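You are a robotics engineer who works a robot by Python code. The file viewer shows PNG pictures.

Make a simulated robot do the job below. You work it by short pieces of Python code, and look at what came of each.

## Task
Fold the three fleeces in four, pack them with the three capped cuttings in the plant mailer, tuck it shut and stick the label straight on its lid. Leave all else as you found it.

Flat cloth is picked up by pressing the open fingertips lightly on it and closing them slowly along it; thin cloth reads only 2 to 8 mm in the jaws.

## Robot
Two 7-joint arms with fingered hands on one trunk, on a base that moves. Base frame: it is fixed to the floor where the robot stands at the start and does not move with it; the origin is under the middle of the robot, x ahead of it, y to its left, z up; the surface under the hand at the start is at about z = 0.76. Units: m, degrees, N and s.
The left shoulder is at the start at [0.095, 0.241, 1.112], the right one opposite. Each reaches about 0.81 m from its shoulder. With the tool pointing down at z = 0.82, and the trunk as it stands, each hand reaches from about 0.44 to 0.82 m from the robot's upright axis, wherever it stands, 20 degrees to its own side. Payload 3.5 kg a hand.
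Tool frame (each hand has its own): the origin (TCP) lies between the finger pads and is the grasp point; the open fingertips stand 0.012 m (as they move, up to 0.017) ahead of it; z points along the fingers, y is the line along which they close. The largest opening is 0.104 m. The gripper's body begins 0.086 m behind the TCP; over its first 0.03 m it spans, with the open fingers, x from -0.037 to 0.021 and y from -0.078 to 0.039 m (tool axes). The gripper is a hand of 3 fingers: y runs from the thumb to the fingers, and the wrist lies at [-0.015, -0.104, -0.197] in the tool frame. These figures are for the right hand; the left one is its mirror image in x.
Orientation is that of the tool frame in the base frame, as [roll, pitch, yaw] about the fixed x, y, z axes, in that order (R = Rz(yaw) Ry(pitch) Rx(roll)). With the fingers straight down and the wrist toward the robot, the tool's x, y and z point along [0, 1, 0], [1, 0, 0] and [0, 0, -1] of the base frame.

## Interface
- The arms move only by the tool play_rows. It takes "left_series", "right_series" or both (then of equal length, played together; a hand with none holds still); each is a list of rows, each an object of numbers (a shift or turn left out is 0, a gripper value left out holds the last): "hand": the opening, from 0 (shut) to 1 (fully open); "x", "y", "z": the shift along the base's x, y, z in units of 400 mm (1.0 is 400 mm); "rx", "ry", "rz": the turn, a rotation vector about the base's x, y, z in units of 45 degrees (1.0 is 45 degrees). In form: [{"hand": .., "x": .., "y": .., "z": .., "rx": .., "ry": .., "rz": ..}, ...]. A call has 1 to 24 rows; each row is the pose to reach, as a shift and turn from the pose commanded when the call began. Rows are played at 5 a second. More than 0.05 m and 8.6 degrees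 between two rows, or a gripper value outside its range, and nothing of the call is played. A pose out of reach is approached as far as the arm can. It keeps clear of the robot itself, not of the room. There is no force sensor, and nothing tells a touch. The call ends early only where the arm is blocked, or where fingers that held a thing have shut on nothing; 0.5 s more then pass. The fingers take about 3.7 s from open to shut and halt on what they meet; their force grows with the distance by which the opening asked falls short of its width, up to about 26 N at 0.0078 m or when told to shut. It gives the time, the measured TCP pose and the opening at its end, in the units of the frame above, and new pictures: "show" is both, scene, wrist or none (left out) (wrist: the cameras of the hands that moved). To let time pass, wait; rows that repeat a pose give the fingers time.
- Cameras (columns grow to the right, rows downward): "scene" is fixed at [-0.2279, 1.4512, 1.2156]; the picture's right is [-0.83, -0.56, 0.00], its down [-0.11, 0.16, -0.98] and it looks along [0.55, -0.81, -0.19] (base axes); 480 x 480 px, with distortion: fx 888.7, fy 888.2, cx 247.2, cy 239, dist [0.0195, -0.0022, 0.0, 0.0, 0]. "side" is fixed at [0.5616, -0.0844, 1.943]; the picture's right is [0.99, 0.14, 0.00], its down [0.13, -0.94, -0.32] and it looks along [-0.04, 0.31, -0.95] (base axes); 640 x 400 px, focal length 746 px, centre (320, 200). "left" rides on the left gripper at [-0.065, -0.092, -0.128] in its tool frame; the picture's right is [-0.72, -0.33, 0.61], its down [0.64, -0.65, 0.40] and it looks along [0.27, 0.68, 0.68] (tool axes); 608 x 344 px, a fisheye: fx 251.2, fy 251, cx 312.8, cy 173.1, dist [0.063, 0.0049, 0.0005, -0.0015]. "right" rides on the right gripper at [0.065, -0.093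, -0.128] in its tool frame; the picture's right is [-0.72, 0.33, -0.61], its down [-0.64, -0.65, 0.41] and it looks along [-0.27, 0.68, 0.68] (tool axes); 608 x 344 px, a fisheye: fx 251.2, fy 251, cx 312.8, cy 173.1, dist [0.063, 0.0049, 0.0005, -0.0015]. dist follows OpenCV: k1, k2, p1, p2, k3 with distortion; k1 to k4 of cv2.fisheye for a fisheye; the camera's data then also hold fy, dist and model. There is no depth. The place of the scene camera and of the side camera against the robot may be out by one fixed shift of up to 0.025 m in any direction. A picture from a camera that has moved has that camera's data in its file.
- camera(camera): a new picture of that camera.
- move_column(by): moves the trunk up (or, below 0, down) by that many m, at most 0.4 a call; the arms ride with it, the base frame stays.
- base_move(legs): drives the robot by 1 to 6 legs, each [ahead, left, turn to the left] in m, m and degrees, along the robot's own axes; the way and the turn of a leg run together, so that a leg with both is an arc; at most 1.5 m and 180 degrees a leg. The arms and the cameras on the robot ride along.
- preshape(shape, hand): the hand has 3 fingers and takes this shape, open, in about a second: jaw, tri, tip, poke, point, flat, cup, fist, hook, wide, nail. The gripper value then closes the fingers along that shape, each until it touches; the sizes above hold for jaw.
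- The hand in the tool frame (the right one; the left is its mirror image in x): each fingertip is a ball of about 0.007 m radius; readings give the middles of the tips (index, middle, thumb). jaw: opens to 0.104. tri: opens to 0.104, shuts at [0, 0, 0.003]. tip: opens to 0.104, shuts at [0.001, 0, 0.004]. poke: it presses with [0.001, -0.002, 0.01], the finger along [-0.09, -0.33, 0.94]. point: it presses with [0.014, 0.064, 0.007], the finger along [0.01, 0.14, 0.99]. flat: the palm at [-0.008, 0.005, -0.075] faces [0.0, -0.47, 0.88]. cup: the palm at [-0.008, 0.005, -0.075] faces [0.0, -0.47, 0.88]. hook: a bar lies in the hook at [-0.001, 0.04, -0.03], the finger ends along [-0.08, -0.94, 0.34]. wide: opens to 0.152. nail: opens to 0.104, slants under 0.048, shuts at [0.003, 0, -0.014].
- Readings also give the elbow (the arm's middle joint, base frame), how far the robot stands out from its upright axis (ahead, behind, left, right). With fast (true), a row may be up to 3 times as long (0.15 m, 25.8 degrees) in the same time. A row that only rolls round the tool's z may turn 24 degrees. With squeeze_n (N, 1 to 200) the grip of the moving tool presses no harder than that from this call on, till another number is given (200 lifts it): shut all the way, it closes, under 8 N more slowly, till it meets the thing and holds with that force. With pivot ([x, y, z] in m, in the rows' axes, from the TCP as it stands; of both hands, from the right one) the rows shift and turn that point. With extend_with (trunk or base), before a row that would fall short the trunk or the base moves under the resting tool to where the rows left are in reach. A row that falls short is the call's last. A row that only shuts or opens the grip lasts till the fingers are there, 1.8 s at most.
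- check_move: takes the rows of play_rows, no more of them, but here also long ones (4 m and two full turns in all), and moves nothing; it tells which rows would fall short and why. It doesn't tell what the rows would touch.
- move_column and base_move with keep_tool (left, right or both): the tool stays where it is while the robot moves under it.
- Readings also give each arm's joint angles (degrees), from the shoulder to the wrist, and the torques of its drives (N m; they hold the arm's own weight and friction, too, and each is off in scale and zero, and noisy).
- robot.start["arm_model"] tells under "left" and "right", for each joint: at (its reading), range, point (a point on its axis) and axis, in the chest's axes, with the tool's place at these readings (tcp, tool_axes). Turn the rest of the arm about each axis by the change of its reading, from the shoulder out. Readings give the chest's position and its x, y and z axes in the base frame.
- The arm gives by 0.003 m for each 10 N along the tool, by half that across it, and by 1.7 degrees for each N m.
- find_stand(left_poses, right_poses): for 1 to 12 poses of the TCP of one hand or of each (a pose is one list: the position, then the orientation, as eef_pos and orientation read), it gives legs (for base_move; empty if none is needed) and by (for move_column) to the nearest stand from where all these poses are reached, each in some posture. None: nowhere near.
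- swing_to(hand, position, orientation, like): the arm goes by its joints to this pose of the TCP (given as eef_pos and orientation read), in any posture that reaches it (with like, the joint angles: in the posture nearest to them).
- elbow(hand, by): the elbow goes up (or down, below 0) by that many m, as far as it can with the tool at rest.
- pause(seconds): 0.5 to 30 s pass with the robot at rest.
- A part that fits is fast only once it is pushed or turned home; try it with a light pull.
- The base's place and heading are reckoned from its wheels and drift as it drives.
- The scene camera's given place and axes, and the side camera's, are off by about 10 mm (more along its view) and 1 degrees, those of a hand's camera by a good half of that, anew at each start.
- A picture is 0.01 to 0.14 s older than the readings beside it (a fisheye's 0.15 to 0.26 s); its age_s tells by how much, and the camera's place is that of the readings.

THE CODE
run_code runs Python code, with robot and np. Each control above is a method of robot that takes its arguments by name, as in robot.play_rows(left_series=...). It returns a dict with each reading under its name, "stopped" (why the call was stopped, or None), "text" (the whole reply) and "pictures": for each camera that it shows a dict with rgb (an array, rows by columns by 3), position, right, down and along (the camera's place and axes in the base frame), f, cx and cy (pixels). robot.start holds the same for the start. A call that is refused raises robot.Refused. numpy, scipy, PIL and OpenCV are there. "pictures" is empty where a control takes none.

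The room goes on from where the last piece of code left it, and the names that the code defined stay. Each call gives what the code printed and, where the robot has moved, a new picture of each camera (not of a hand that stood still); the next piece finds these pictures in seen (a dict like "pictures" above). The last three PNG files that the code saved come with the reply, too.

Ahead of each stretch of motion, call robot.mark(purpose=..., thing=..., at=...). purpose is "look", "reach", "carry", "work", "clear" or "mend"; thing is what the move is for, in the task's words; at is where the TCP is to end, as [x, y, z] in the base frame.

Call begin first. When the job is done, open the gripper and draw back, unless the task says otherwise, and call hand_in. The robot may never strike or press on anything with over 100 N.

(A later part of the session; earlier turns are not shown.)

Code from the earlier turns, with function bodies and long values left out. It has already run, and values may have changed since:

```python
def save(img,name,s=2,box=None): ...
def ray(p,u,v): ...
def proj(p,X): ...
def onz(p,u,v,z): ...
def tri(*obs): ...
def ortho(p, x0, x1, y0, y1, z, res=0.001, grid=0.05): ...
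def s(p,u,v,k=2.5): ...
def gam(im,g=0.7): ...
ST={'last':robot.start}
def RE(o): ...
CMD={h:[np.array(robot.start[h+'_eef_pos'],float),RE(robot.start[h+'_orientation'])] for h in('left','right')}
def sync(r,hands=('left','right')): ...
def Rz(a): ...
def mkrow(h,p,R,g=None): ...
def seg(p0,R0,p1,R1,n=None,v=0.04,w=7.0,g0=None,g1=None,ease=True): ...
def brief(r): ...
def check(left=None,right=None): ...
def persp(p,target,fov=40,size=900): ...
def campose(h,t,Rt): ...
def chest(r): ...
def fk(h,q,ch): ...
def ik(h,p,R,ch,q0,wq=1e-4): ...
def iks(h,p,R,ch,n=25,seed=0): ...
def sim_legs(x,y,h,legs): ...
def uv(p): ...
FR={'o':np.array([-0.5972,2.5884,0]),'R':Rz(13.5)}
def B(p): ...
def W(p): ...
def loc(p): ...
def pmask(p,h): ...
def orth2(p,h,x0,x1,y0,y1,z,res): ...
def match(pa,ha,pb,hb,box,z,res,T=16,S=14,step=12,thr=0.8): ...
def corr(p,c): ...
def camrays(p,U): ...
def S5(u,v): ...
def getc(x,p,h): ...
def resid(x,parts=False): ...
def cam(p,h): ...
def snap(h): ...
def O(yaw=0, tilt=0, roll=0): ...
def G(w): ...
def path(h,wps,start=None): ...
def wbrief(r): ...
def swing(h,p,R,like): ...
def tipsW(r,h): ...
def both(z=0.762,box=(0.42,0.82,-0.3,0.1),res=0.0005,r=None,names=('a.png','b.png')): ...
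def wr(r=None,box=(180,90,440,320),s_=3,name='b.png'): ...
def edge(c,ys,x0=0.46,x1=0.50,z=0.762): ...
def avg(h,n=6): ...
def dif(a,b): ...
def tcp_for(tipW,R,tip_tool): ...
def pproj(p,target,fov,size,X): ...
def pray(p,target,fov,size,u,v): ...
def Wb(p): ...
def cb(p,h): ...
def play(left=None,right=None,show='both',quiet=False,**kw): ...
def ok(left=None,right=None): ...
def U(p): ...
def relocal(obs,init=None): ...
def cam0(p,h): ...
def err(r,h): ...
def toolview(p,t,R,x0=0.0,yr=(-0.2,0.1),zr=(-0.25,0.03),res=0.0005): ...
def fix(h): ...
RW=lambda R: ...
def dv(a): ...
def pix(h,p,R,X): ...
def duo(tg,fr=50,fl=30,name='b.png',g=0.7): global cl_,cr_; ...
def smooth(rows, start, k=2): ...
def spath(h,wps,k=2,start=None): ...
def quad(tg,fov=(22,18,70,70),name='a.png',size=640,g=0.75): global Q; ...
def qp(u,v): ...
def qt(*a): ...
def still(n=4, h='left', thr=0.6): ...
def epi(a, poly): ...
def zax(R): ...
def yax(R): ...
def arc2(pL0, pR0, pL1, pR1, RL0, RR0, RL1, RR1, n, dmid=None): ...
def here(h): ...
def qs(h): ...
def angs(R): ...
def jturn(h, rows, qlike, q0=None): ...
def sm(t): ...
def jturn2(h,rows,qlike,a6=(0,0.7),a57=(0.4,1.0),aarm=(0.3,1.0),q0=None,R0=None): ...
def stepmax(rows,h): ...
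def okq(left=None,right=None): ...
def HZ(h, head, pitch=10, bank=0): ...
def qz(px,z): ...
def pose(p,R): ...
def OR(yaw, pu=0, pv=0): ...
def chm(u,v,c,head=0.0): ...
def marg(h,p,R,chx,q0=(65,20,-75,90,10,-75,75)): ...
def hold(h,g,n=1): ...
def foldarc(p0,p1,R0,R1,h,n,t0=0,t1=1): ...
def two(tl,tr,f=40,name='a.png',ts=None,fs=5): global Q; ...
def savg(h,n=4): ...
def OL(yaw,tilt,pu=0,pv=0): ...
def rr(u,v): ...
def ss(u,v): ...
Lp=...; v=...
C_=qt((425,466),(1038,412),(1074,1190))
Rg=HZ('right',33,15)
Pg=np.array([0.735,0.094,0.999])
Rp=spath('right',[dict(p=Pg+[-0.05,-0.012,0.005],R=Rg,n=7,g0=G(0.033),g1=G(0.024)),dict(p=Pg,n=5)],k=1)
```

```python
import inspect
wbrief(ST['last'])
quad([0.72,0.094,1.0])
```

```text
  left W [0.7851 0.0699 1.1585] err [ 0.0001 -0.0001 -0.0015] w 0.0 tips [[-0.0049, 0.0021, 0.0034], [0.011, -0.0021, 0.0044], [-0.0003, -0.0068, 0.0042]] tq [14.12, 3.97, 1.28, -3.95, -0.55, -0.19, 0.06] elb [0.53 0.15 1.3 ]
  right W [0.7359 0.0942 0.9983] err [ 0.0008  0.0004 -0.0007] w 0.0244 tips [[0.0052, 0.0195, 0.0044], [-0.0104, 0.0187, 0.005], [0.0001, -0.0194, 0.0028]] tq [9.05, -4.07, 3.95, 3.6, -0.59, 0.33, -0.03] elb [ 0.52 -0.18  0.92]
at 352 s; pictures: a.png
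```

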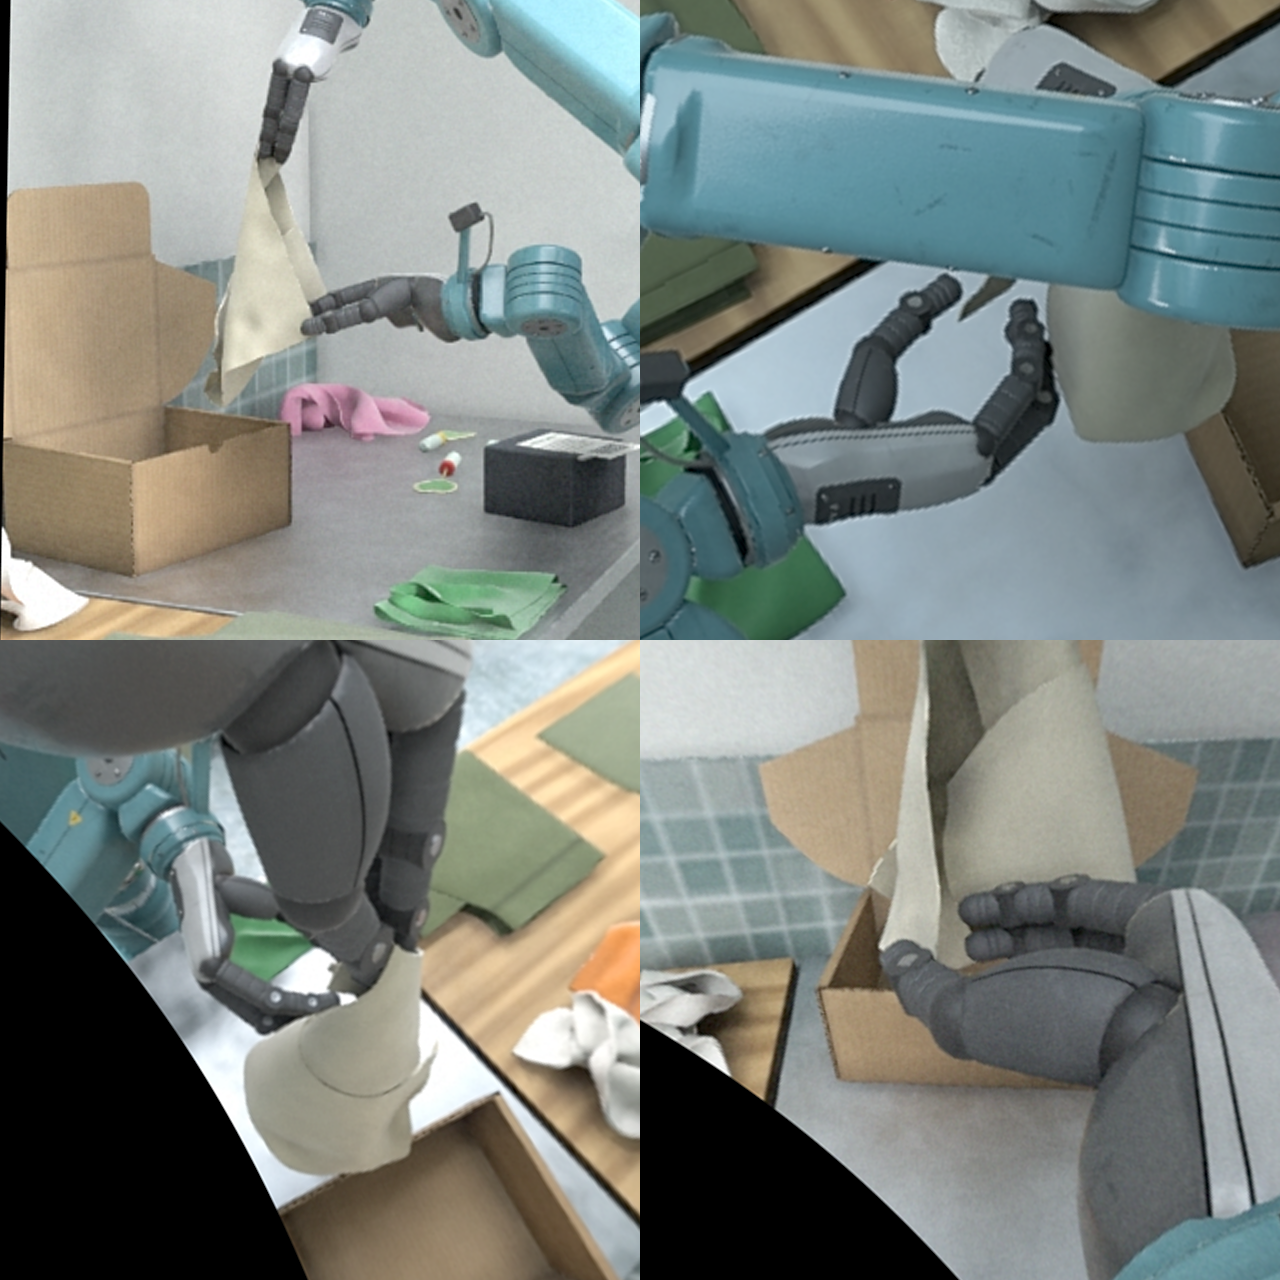

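```python
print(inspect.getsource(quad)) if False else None
print(tipsW(ST['last'],'right'))
quad([0.728,0.094,0.997],fov=(6,6,30,35))
```

```text
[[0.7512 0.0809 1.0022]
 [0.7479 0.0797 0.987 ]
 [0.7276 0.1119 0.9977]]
at 352 s; pictures: a.png
```

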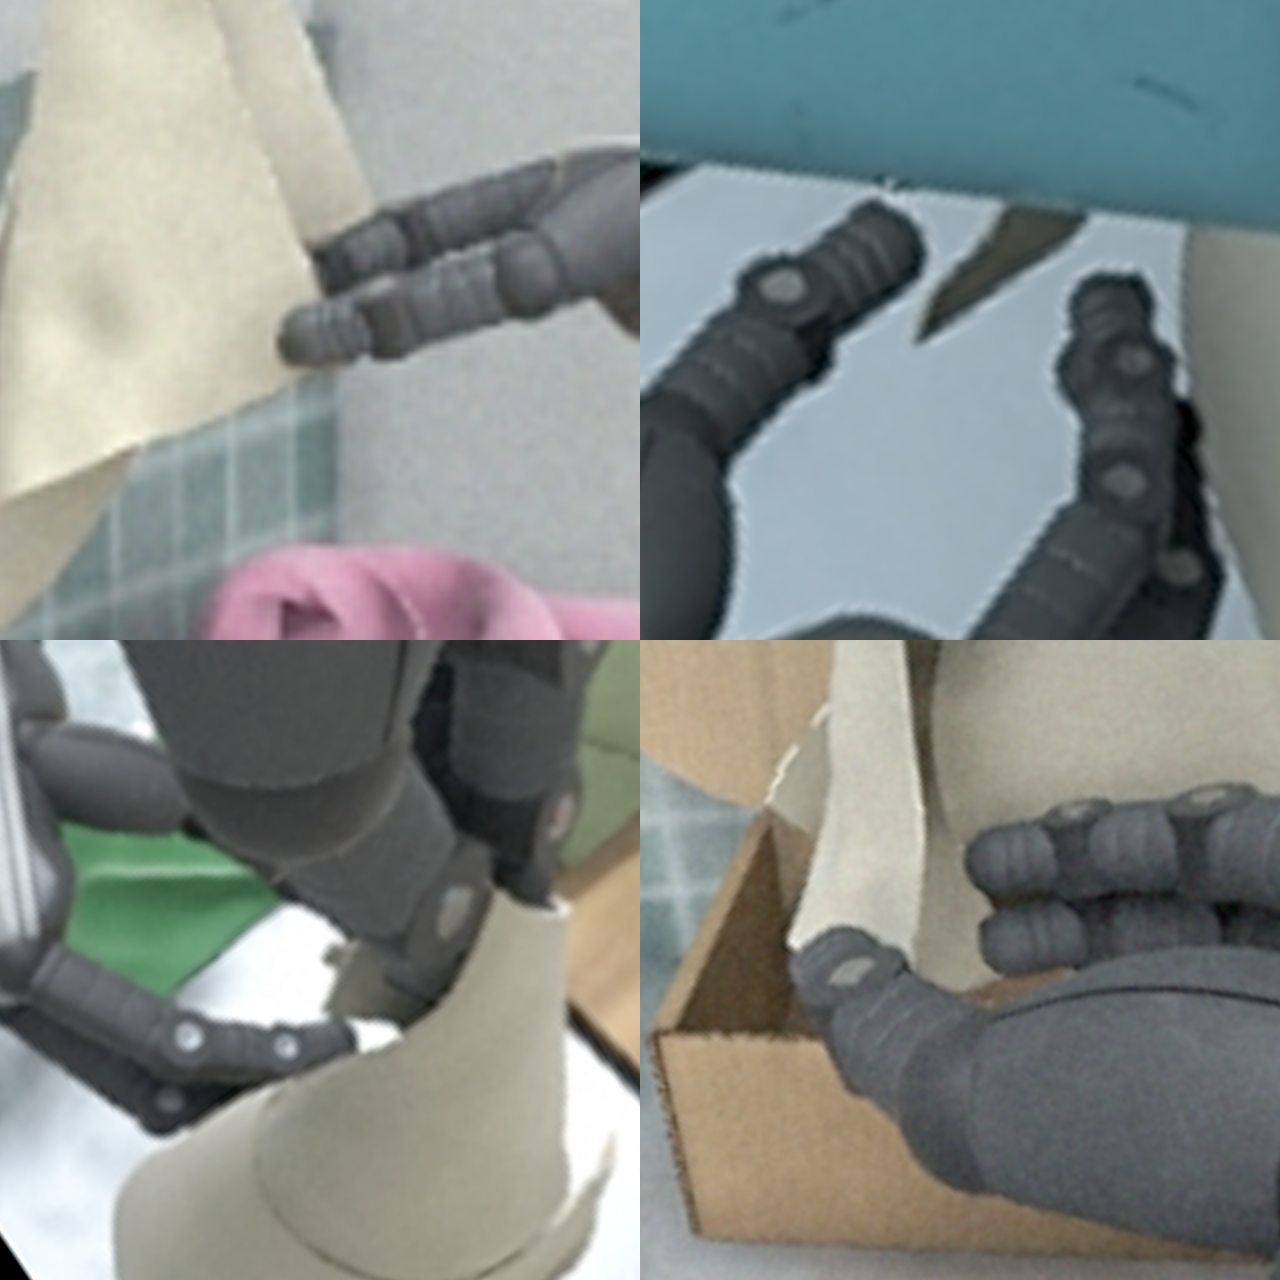

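```python
print(CMD['right'] if isinstance(CMD,dict) else CMD)
print(here('right'))
```

```text
[array([0.678 , 0.2414, 0.999 ]), Rotation.from_matrix(array([[ 0.1805,  0.7165,  0.6738],
                            [ 0.1855, -0.6975,  0.6921],
                            [ 0.9659, -0.    , -0.2588]]))]
[0.735 0.094 0.999]
at 352 s; pictures: none, as the robot has not moved
```

```python
pC=np.array([0.739,0.0955,1.004])
robot.mark(purpose='reach',thing='beige fleece',at=list(B(pC)))
rows=path('right',[dict(p=pC,n=2)])
rows+= [(rows[-1][0],rows[-1][1],0.0)]*2
r=play(None,rows,show='none',quiet=True,squeeze_n=15); wbrief(r)
quad([0.738,0.094,1.0],fov=(10,8,40,45))
```

```text
  left W [0.785  0.0699 1.1583] err [ 0.     -0.0001 -0.0017] w 0.0 tips [[-0.0049, 0.0021, 0.0034], [0.011, -0.0021, 0.0044], [-0.0003, -0.0068, 0.0042]] tq [14.18, 4.19, 1.3, -3.95, -0.6, -0.18, 0.06] elb [0.53 0.15 1.3 ]
  right W [0.7392 0.0954 1.0031] err [ 0.0002 -0.0001 -0.0009] w 0.0 tips [[0.0065, 0.0029, 0.004], [-0.0113, 0.0016, 0.004], [-0.002, -0.0041, 0.0029]] tq [9.05, -3.76, 4.17, 3.33, -0.52, 0.28, 0.01] elb [ 0.52 -0.18  0.93]
at 356 s; pictures: scene, right, side, a.png
```

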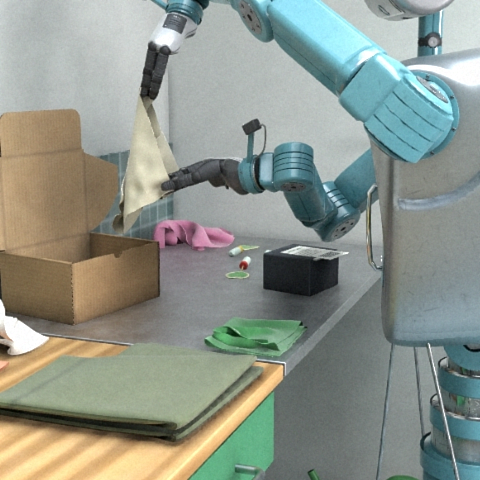

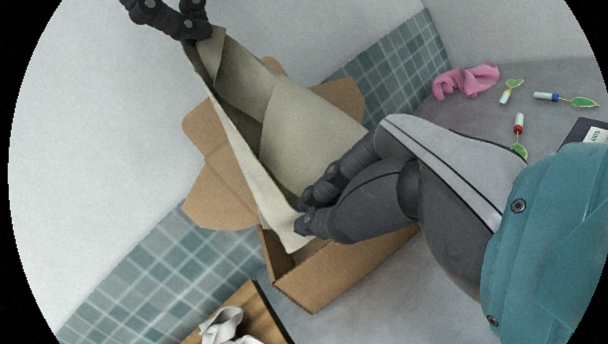

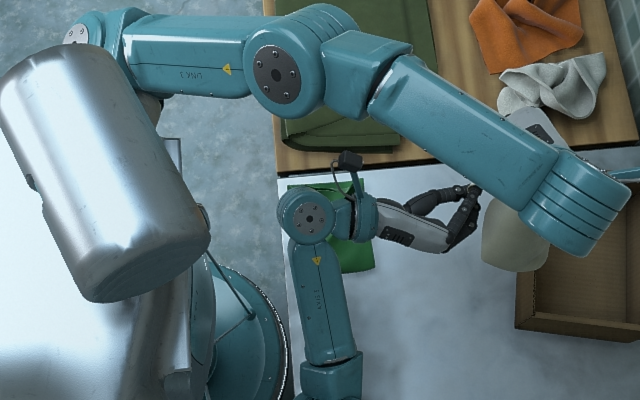

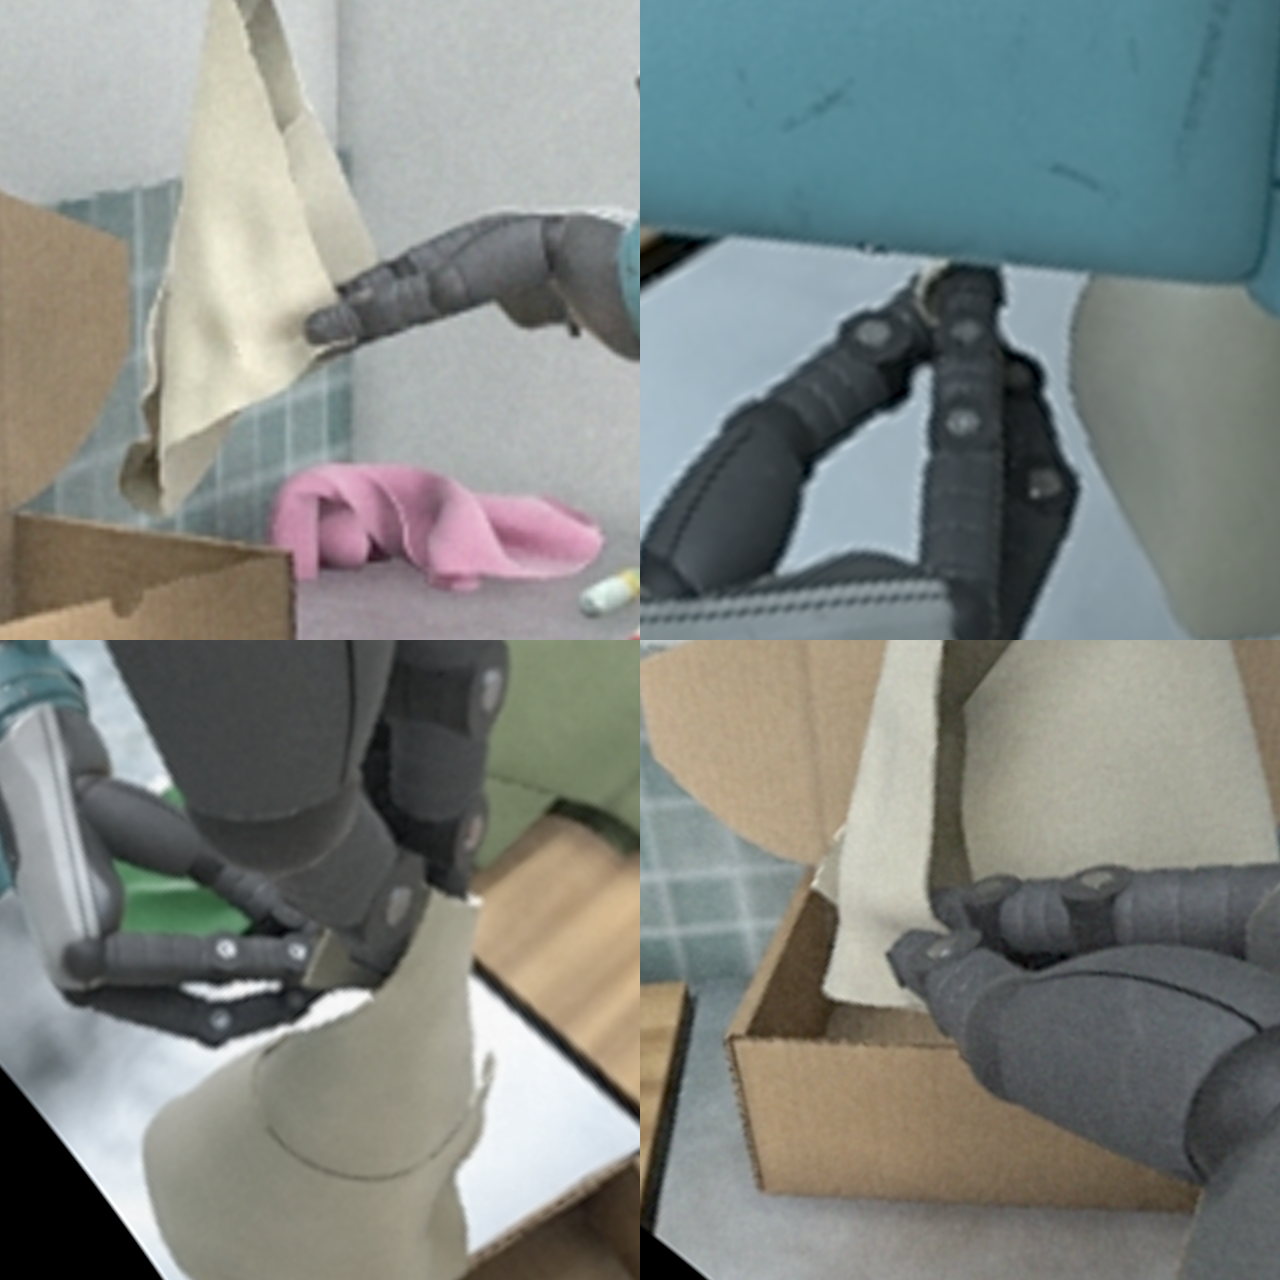

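```python
print([ (j['range']) for j in robot.start['arm_model']['left']['joints']] if 'joints' in robot.start['arm_model']['left'] else robot.start['arm_model']['left'])
print(qs('left'),qs('right'))
```

```text
{'at': [6.1, 51.49, 34.71, 136.84, 60.7, -99.88, 19.48], 'range': [[-66.0, 170.0], [-23.0, 147.0], [-147.0, 147.0], [2.0, 144.0], [-164.0, 164.0], [-115.0, 115.0], [-172.0, 172.0]], 'point': [[0.02, 0.1735, 0.0], [0.02, 0.2405, 0.0], [0.026, 0.3113, -0.056], [0.0621, 0.4867, -0.1715], [0.1222, 0.4803, -0.1], [0.2127, 0.4181, 0.0542], [0.2543, 0.4181, 0.0182]], 'axis': [[0.0, -1.0, 0.0], [0.9943, 0.0, 0.1063], [-0.0662, -0.7825, 0.6191], [0.6346, -0.5119, -0.5791], [-0.4785, 0.3282, -0.8145], [-0.2187, -0.9428, -0.2514], [-0.7557, 0.0007, 0.6549]], 'slides': [False, False, False, False, False, False, False], 'tcp': [0.3562, 0.4029, -0.1168], 'tool_axes': [[0.0004, 1.0, -0.0006], [0.9778, -0.0002, 0.2094], [0.2094, -0.0006, -0.9778]]}
[ 139.7  -18.2 -126.2   36.4  118.2 -115.3  152.3] [  55.8   -1.5  -73.4  111.5  -35.2 -104.9  145.1]
at 356 s; pictures: none, as the robot has not moved
```

```python
ch=chest(ST['last'])
for p,pu in (((0.72,0.19,1.07),15),((0.78,0.19,0.93),22),((0.67,0.19,0.785),35)):
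    for yaw in (120,140,160,180):
        for pv in (0,):
            S=iks('left',B(np.array(p)),OL(yaw,0,pu,pv),ch,n=14)
            print(p,yaw,pu,[(int(a),np.round(q).astype(int).tolist()) for a,q,e in S[:2]])
```

```text
(0.72, 0.19, 1.07) 120 15 [(0, [133, 17, -108, 87, -70, 115, 6])]
(0.72, 0.19, 1.07) 140 15 [(0, [131, 17, -108, 80, 119, -115, -160]), (0, [131, 17, -108, 80, -61, 115, 20])]
(0.72, 0.19, 1.07) 160 15 [(0, [127, 20, -103, 75, -56, 115, 36]), (0, [127, 20, -103, 75, 124, -115, -144])]
(0.72, 0.19, 1.07) 180 15 [(1, [122, 24, -94, 73, -55, 113, 55]), (0, [120, 24, -91, 73, 123, -115, -124])]
(0.78, 0.19, 0.93) 120 22 [(0, [102, 18, -93, 83, 76, -115, -172]), (0, [102, 18, -93, 83, 76, -115, -172])]
(0.78, 0.19, 0.93) 140 22 [(20, [120, 13, -120, 76, -72, 94, 19]), (0, [100, 18, -88, 76, -97, 115, 21])]
(0.78, 0.19, 0.93) 160 22 [(0, [96, 19, -79, 71, 86, -115, -146]), (0, [96, 19, -79, 71, -94, 115, 34])]
(0.78, 0.19, 0.93) 180 22 [(22, [112, 22, -106, 70, -65, 93, 45]), (1, [91, 21, -68, 70, -94, 114, 49])]
(0.67, 0.19, 0.785) 120 35 [(1, [15, -14, -24, 112, -51, -114, 130]), (0, [12, -23, -19, 112, 121, 106, -56])]
(0.67, 0.19, 0.785) 140 35 [(22, [95, 25, -112, 111, -110, 92, 57]), (0, [69, 28, -82, 111, 52, -114, -135])]
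(0.67, 0.19, 0.785) 160 35 [(11, [71, 32, -80, 111, 61, -104, -121]), (5, [63, 31, -71, 111, 56, -110, -125])]
(0.67, 0.19, 0.785) 180 35 [(27, [104, 34, -119, 112, -96, 64, 78]), (22, [71, 38, -79, 112, 67, -92, -109])]
at 356 s; pictures: none, as the robot has not moved
```

```python
quad([0.78,0.075,1.12],fov=(9,10,45,40))
```

```text
at 357 s; pictures: a.png
```

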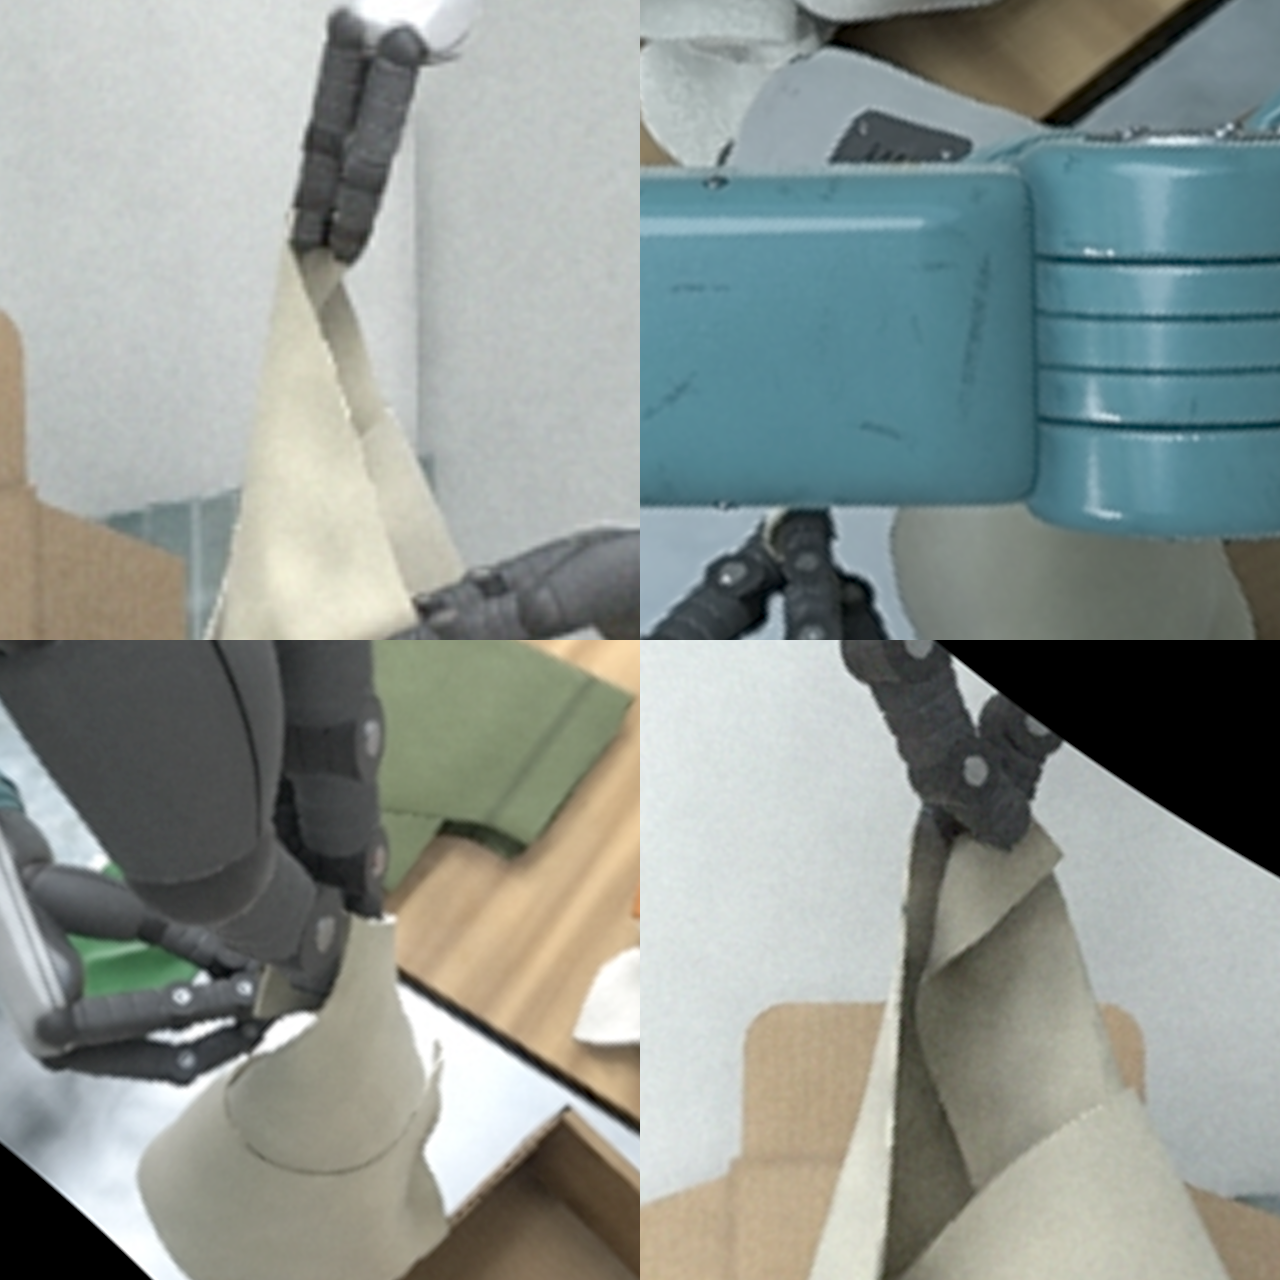

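```python
L,R=arc2(here('left'),here('right'),[0.765,0.14,1.15],[0.71,-0.015,1.14],CMD['left'][1],CMD['right'][1],OL(80,0,20),HZ('right',70,40),12,dmid=0.16)
print(stepmax(L,'left'),stepmax(R,'right'),okq(L,R))
for a,b in list(zip(L,R))[::2]: print(np.round(W(a[0]),3),np.round(W(b[0]),3))
```

```text
(3.1, np.float64(0.009)) (4.6, np.float64(0.019)) (True, '')
[0.786 0.075 1.163] [0.736 0.088 1.007]
[0.787 0.091 1.169] [0.727 0.067 1.021]
[0.786 0.108 1.171] [0.719 0.041 1.043]
[0.782 0.124 1.168] [0.713 0.017 1.072]
[0.775 0.135 1.161] [ 0.71  -0.002  1.104]
[0.768 0.139 1.153] [ 0.71  -0.012  1.131]
at 357 s; pictures: scene, side
```

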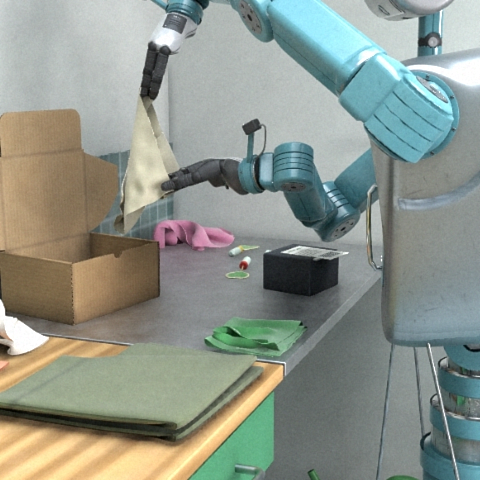

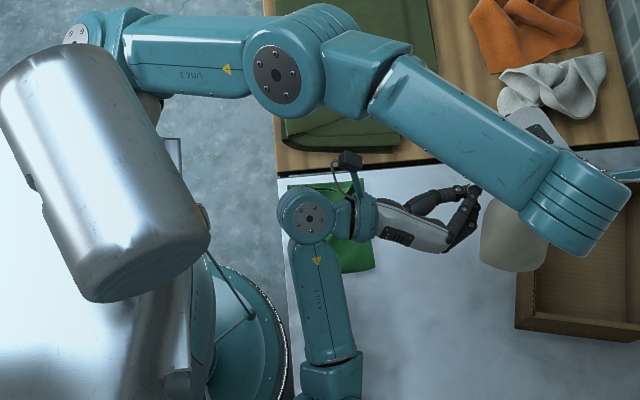

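```python
R=[(p+FR['R'].apply([-0.012*np.sin(np.pi*(i+1)/len(R)),0,0]),Rr,g) for i,(p,Rr,g) in enumerate(R)]
print(max(np.linalg.norm(a[0]-b[0]) for a,b in zip(L,R)))
robot.mark(purpose='work',thing='beige fleece',at=list(R[-1][0]))
r=play(L,R,show='none',quiet=True); wbrief(r)
still(4)
quad([0.74,0.06,1.02],fov=(22,22,90,90))
```

```text
0.16562126574575803
  left W [0.7648 0.1381 1.1491] err [ 0.0002 -0.0019 -0.0009] w 0.0 tips [[-0.0049, 0.0021, 0.0034], [0.0111, -0.0009, 0.0034], [-0.0003, -0.0068, 0.0042]] tq [11.86, 3.26, 1.13, -4.41, -1.42, -1.02, 0.09] elb [0.52 0.27 1.35]
  right W [ 0.7101 -0.0139  1.1387] err [-0.0002  0.0011 -0.0013] w 0.0 tips [[0.0075, 0.002, 0.0044], [-0.0113, 0.0016, 0.004], [-0.002, -0.0041, 0.0029]] tq [11.69, 0.81, 4.96, 0.39, -0.56, -0.28, -0.08] elb [ 0.58 -0.32  1.05]
diff 26.3 None | diff 26.4 None | diff 18.2 None |
at 362 s; pictures: scene, right, left, side, a.png
```

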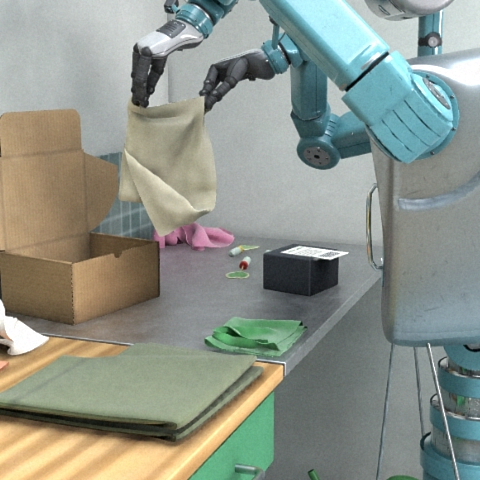

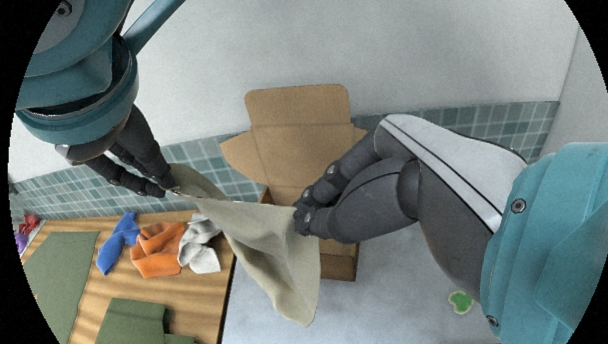

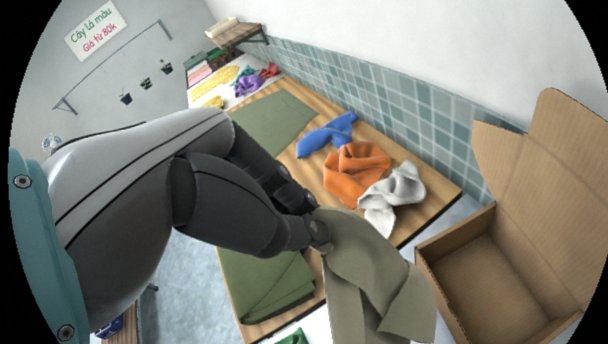

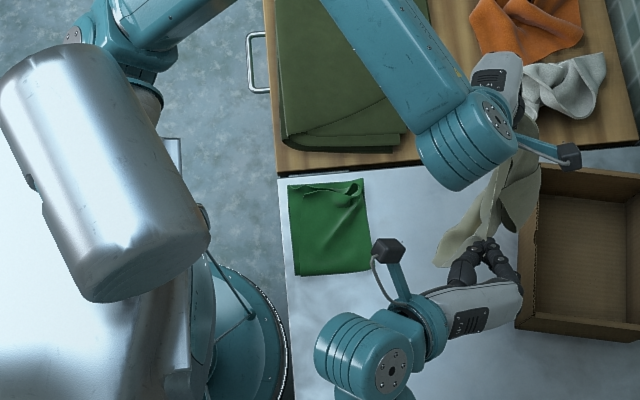

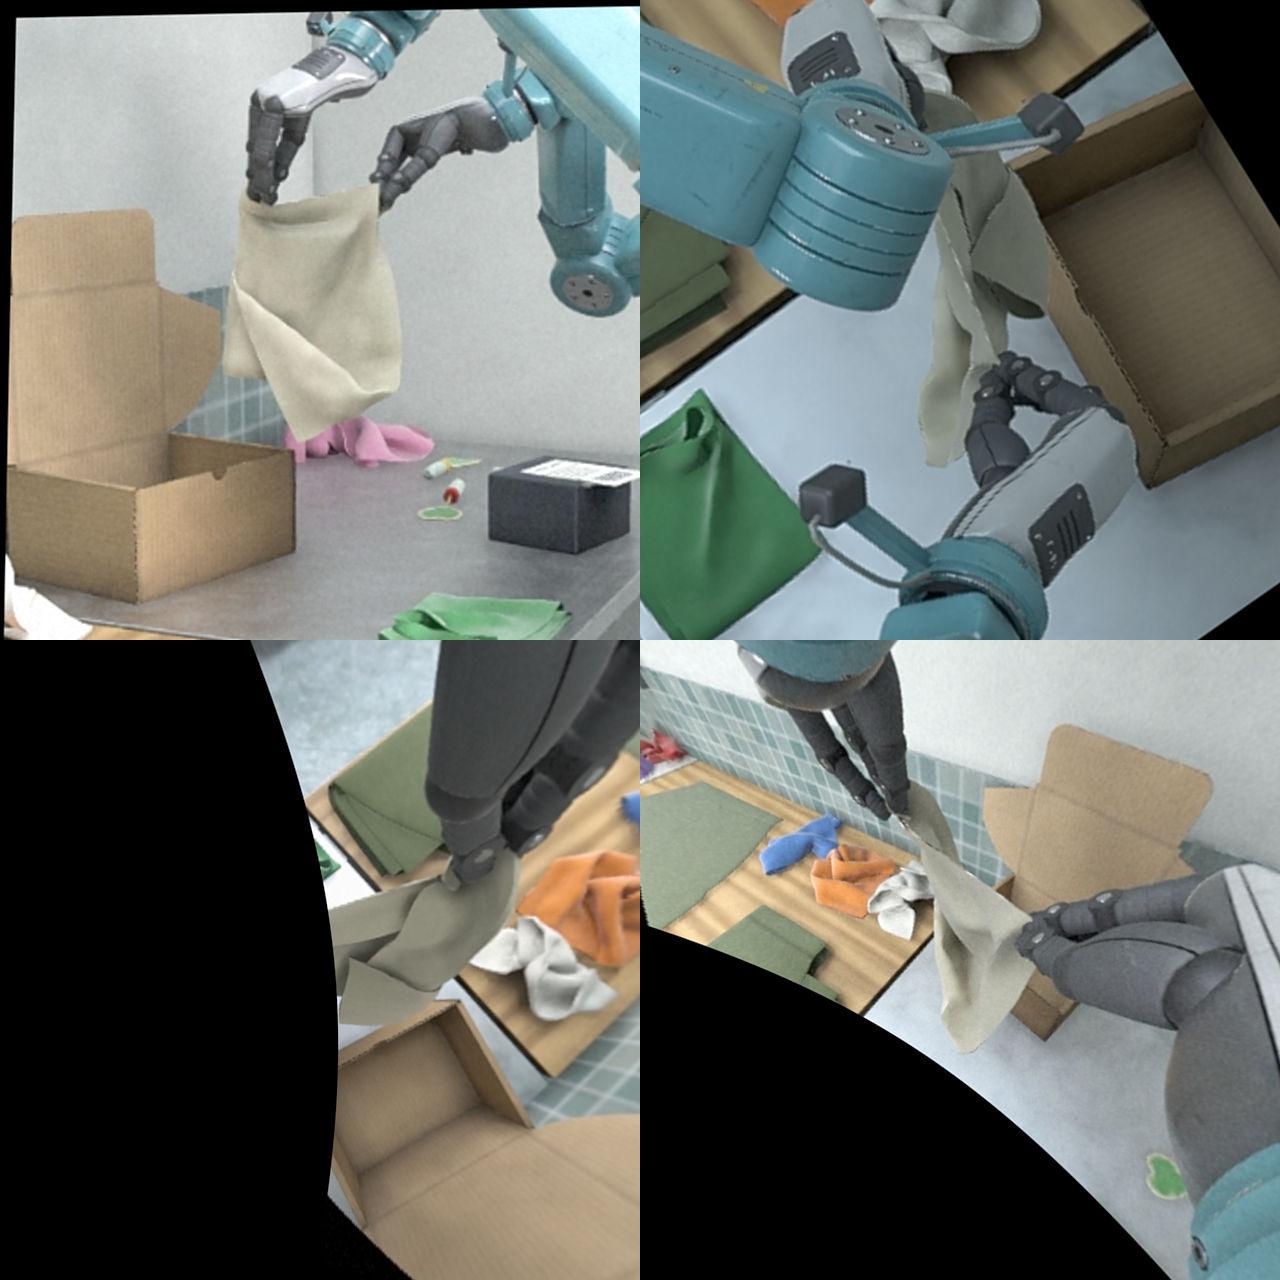

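```python
still(6)
quad([0.75,0.08,1.02],fov=(13,14,60,70))
```

```text
diff 3.3 None | diff 20.6 None | diff 17.4 None | diff 2.6 None | diff 6.2 None |
at 362 s; pictures: a.png
```

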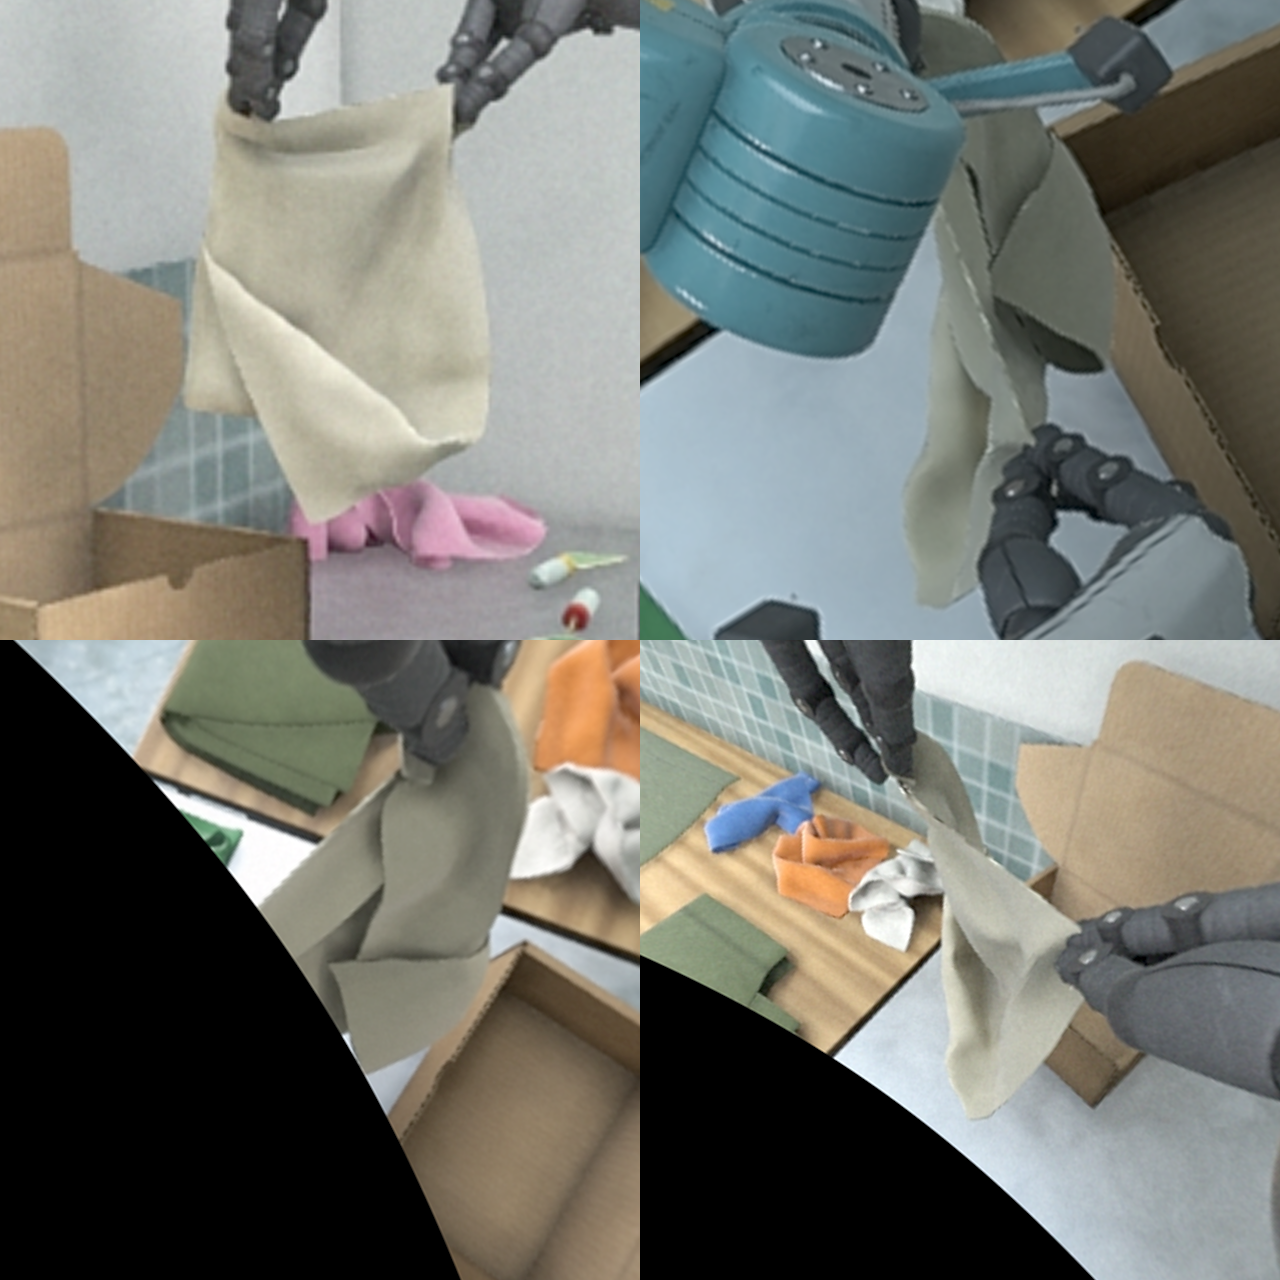

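```python
g=G(0.03)
L=hold('left',g,1)+spath('left',[dict(p=[0.765,0.16,1.185],R=OL(70,0,20),n=3,g1=g),dict(p=[0.68,0.25,1.14],R=OL(10,0,25,-10),n=10,g1=g)])
R=hold('right',0.0,3)+path('right',[dict(p=[0.70,-0.01,1.19],R=O(20,0),n=13)])
print(len(L),len(R),stepmax(L,'left'),stepmax(R,'right'),okq(L,R))
print(qs('left'),qs('right'))
ch=chest(ST['last'])
for yaw in (20,60,100,120):
    print(yaw,[(int(a),np.round(q).astype(int).tolist(),np.round(W(e),2)) for a,q,e in iks('right',B(np.array([0.70,-0.01,1.19])),OL(yaw,0,25),ch,n=10)[:2]])
```

```text
14 16 (5.7, np.float64(0.013)) (6.1, np.float64(0.005)) (True, '')
[ 148.9    6.5 -117.6   85.1  101.2 -101.8  147.3] [  79.1   23.6  -36.8  131.4   44.1 -104.7  108.3]
20 [(23, [133, 29, -80, 121, -114, 87, -108], array([ 0.54, -0.34,  1.28])), (0, [102, 15, -48, 121, -135, 115, -127], array([ 0.6 , -0.27,  1.16]))]
60 [(12, [130, 36, -79, 113, -94, 66, -160], array([ 0.53, -0.37,  1.27])), (0, [90, 5, -25, 113, 53, -115, 3], array([ 0.61, -0.23,  1.1 ]))]
100 [(27, [142, 31, -97, 95, -52, 62, 137], array([ 0.52, -0.35,  1.31]))]
120 [(31, [138, 25, -93, 84, -46, 76, 116], array([ 0.53, -0.32,  1.31]))]
at 362 s; pictures: scene, side
```

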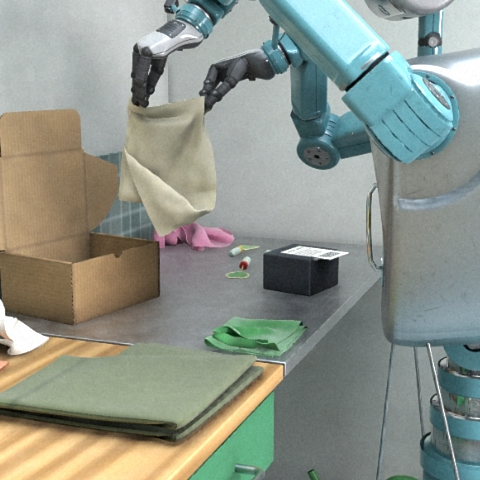

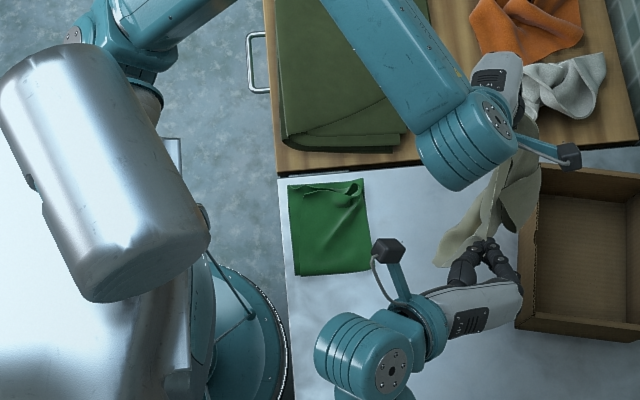

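```python
robot.mark(purpose='work',thing='beige fleece',at=list(R[-1][0]))
r=play(L,R,show='none',quiet=True); wbrief(r)
still(6,'right')
quad([0.70,0.0,1.0],fov=(22,22,90,90))
```

```text
left W [0.6795 0.2505 1.1384] err [-0.0006  0.0004 -0.0016] w 0.0301 tips [[-0.0063, 0.0219, 0.0047], [0.011, 0.0226, 0.0032], [0.0005, -0.0222, 0.0025]] tq [7.47, -5.2, 4.2, -3.19, -0.82, 0.17, 0.1] elb [0.4  0.53 1.24]
  right W [ 0.7001 -0.0097  1.1888] err [ 0.0001  0.0004 -0.0012] w 0.0 tips [[0.0075, 0.002, 0.0044], [-0.0113, 0.0016, 0.004], [-0.002, -0.0041, 0.0029]] tq [11.39, -0.02, 5.25, -0.98, -0.4, 0.19, 0.03] elb [ 0.58 -0.3   1.24]
diff 66.2 None | diff 67.8 None | diff 52.1 None | diff 63.9 None | diff 56.9 None |
at 369 s; pictures: scene, right, left, side, a.png
```

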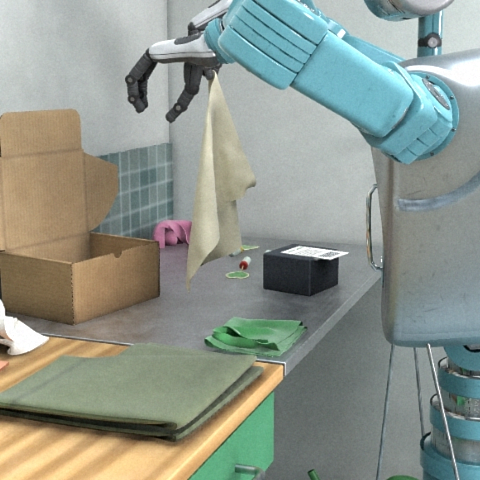

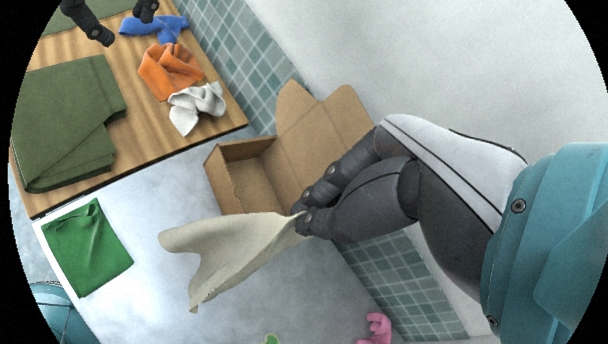

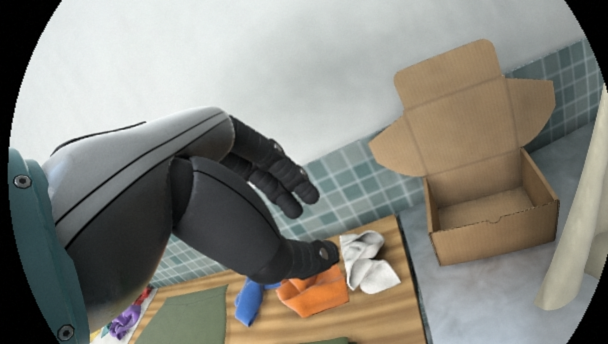

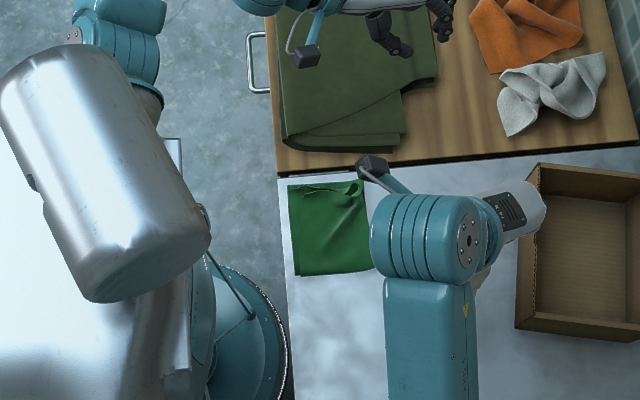

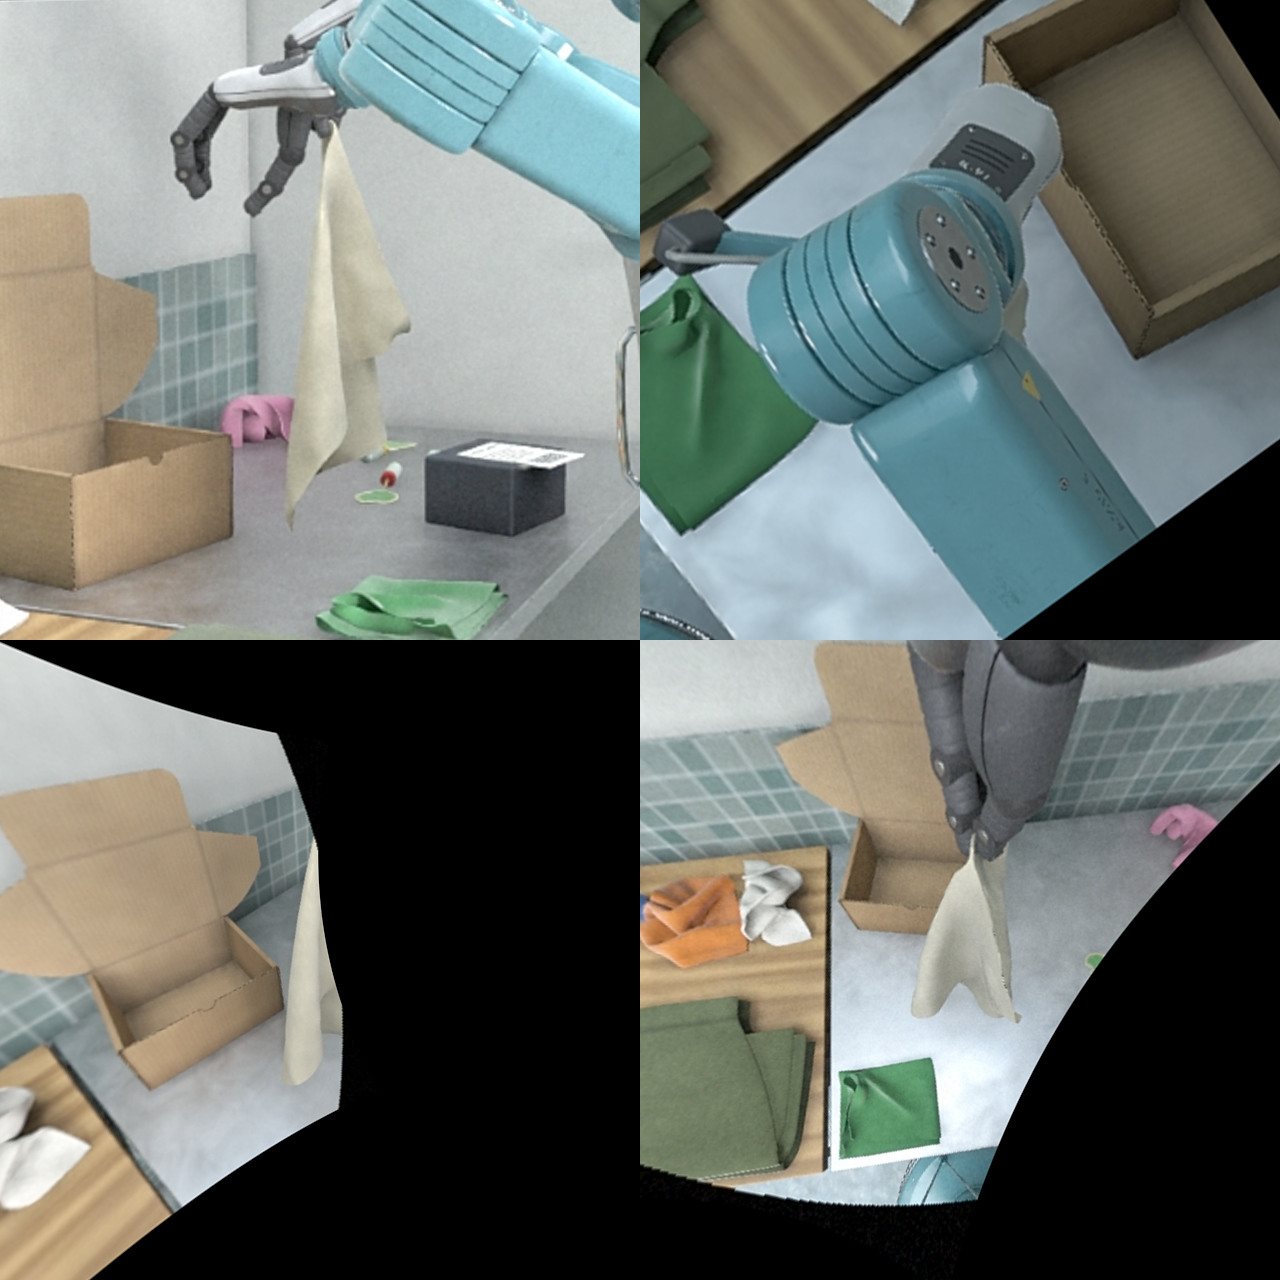

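```python
still(8,'right')
quad([0.64,-0.02,1.0],fov=(9,12,50,36))
```

```text
diff 21.6 None | diff 34.9 None | diff 10.7 None | diff 7.0 None | diff 7.1 None | diff 11.7 None | diff 12.5 None |
at 371 s; pictures: a.png
```

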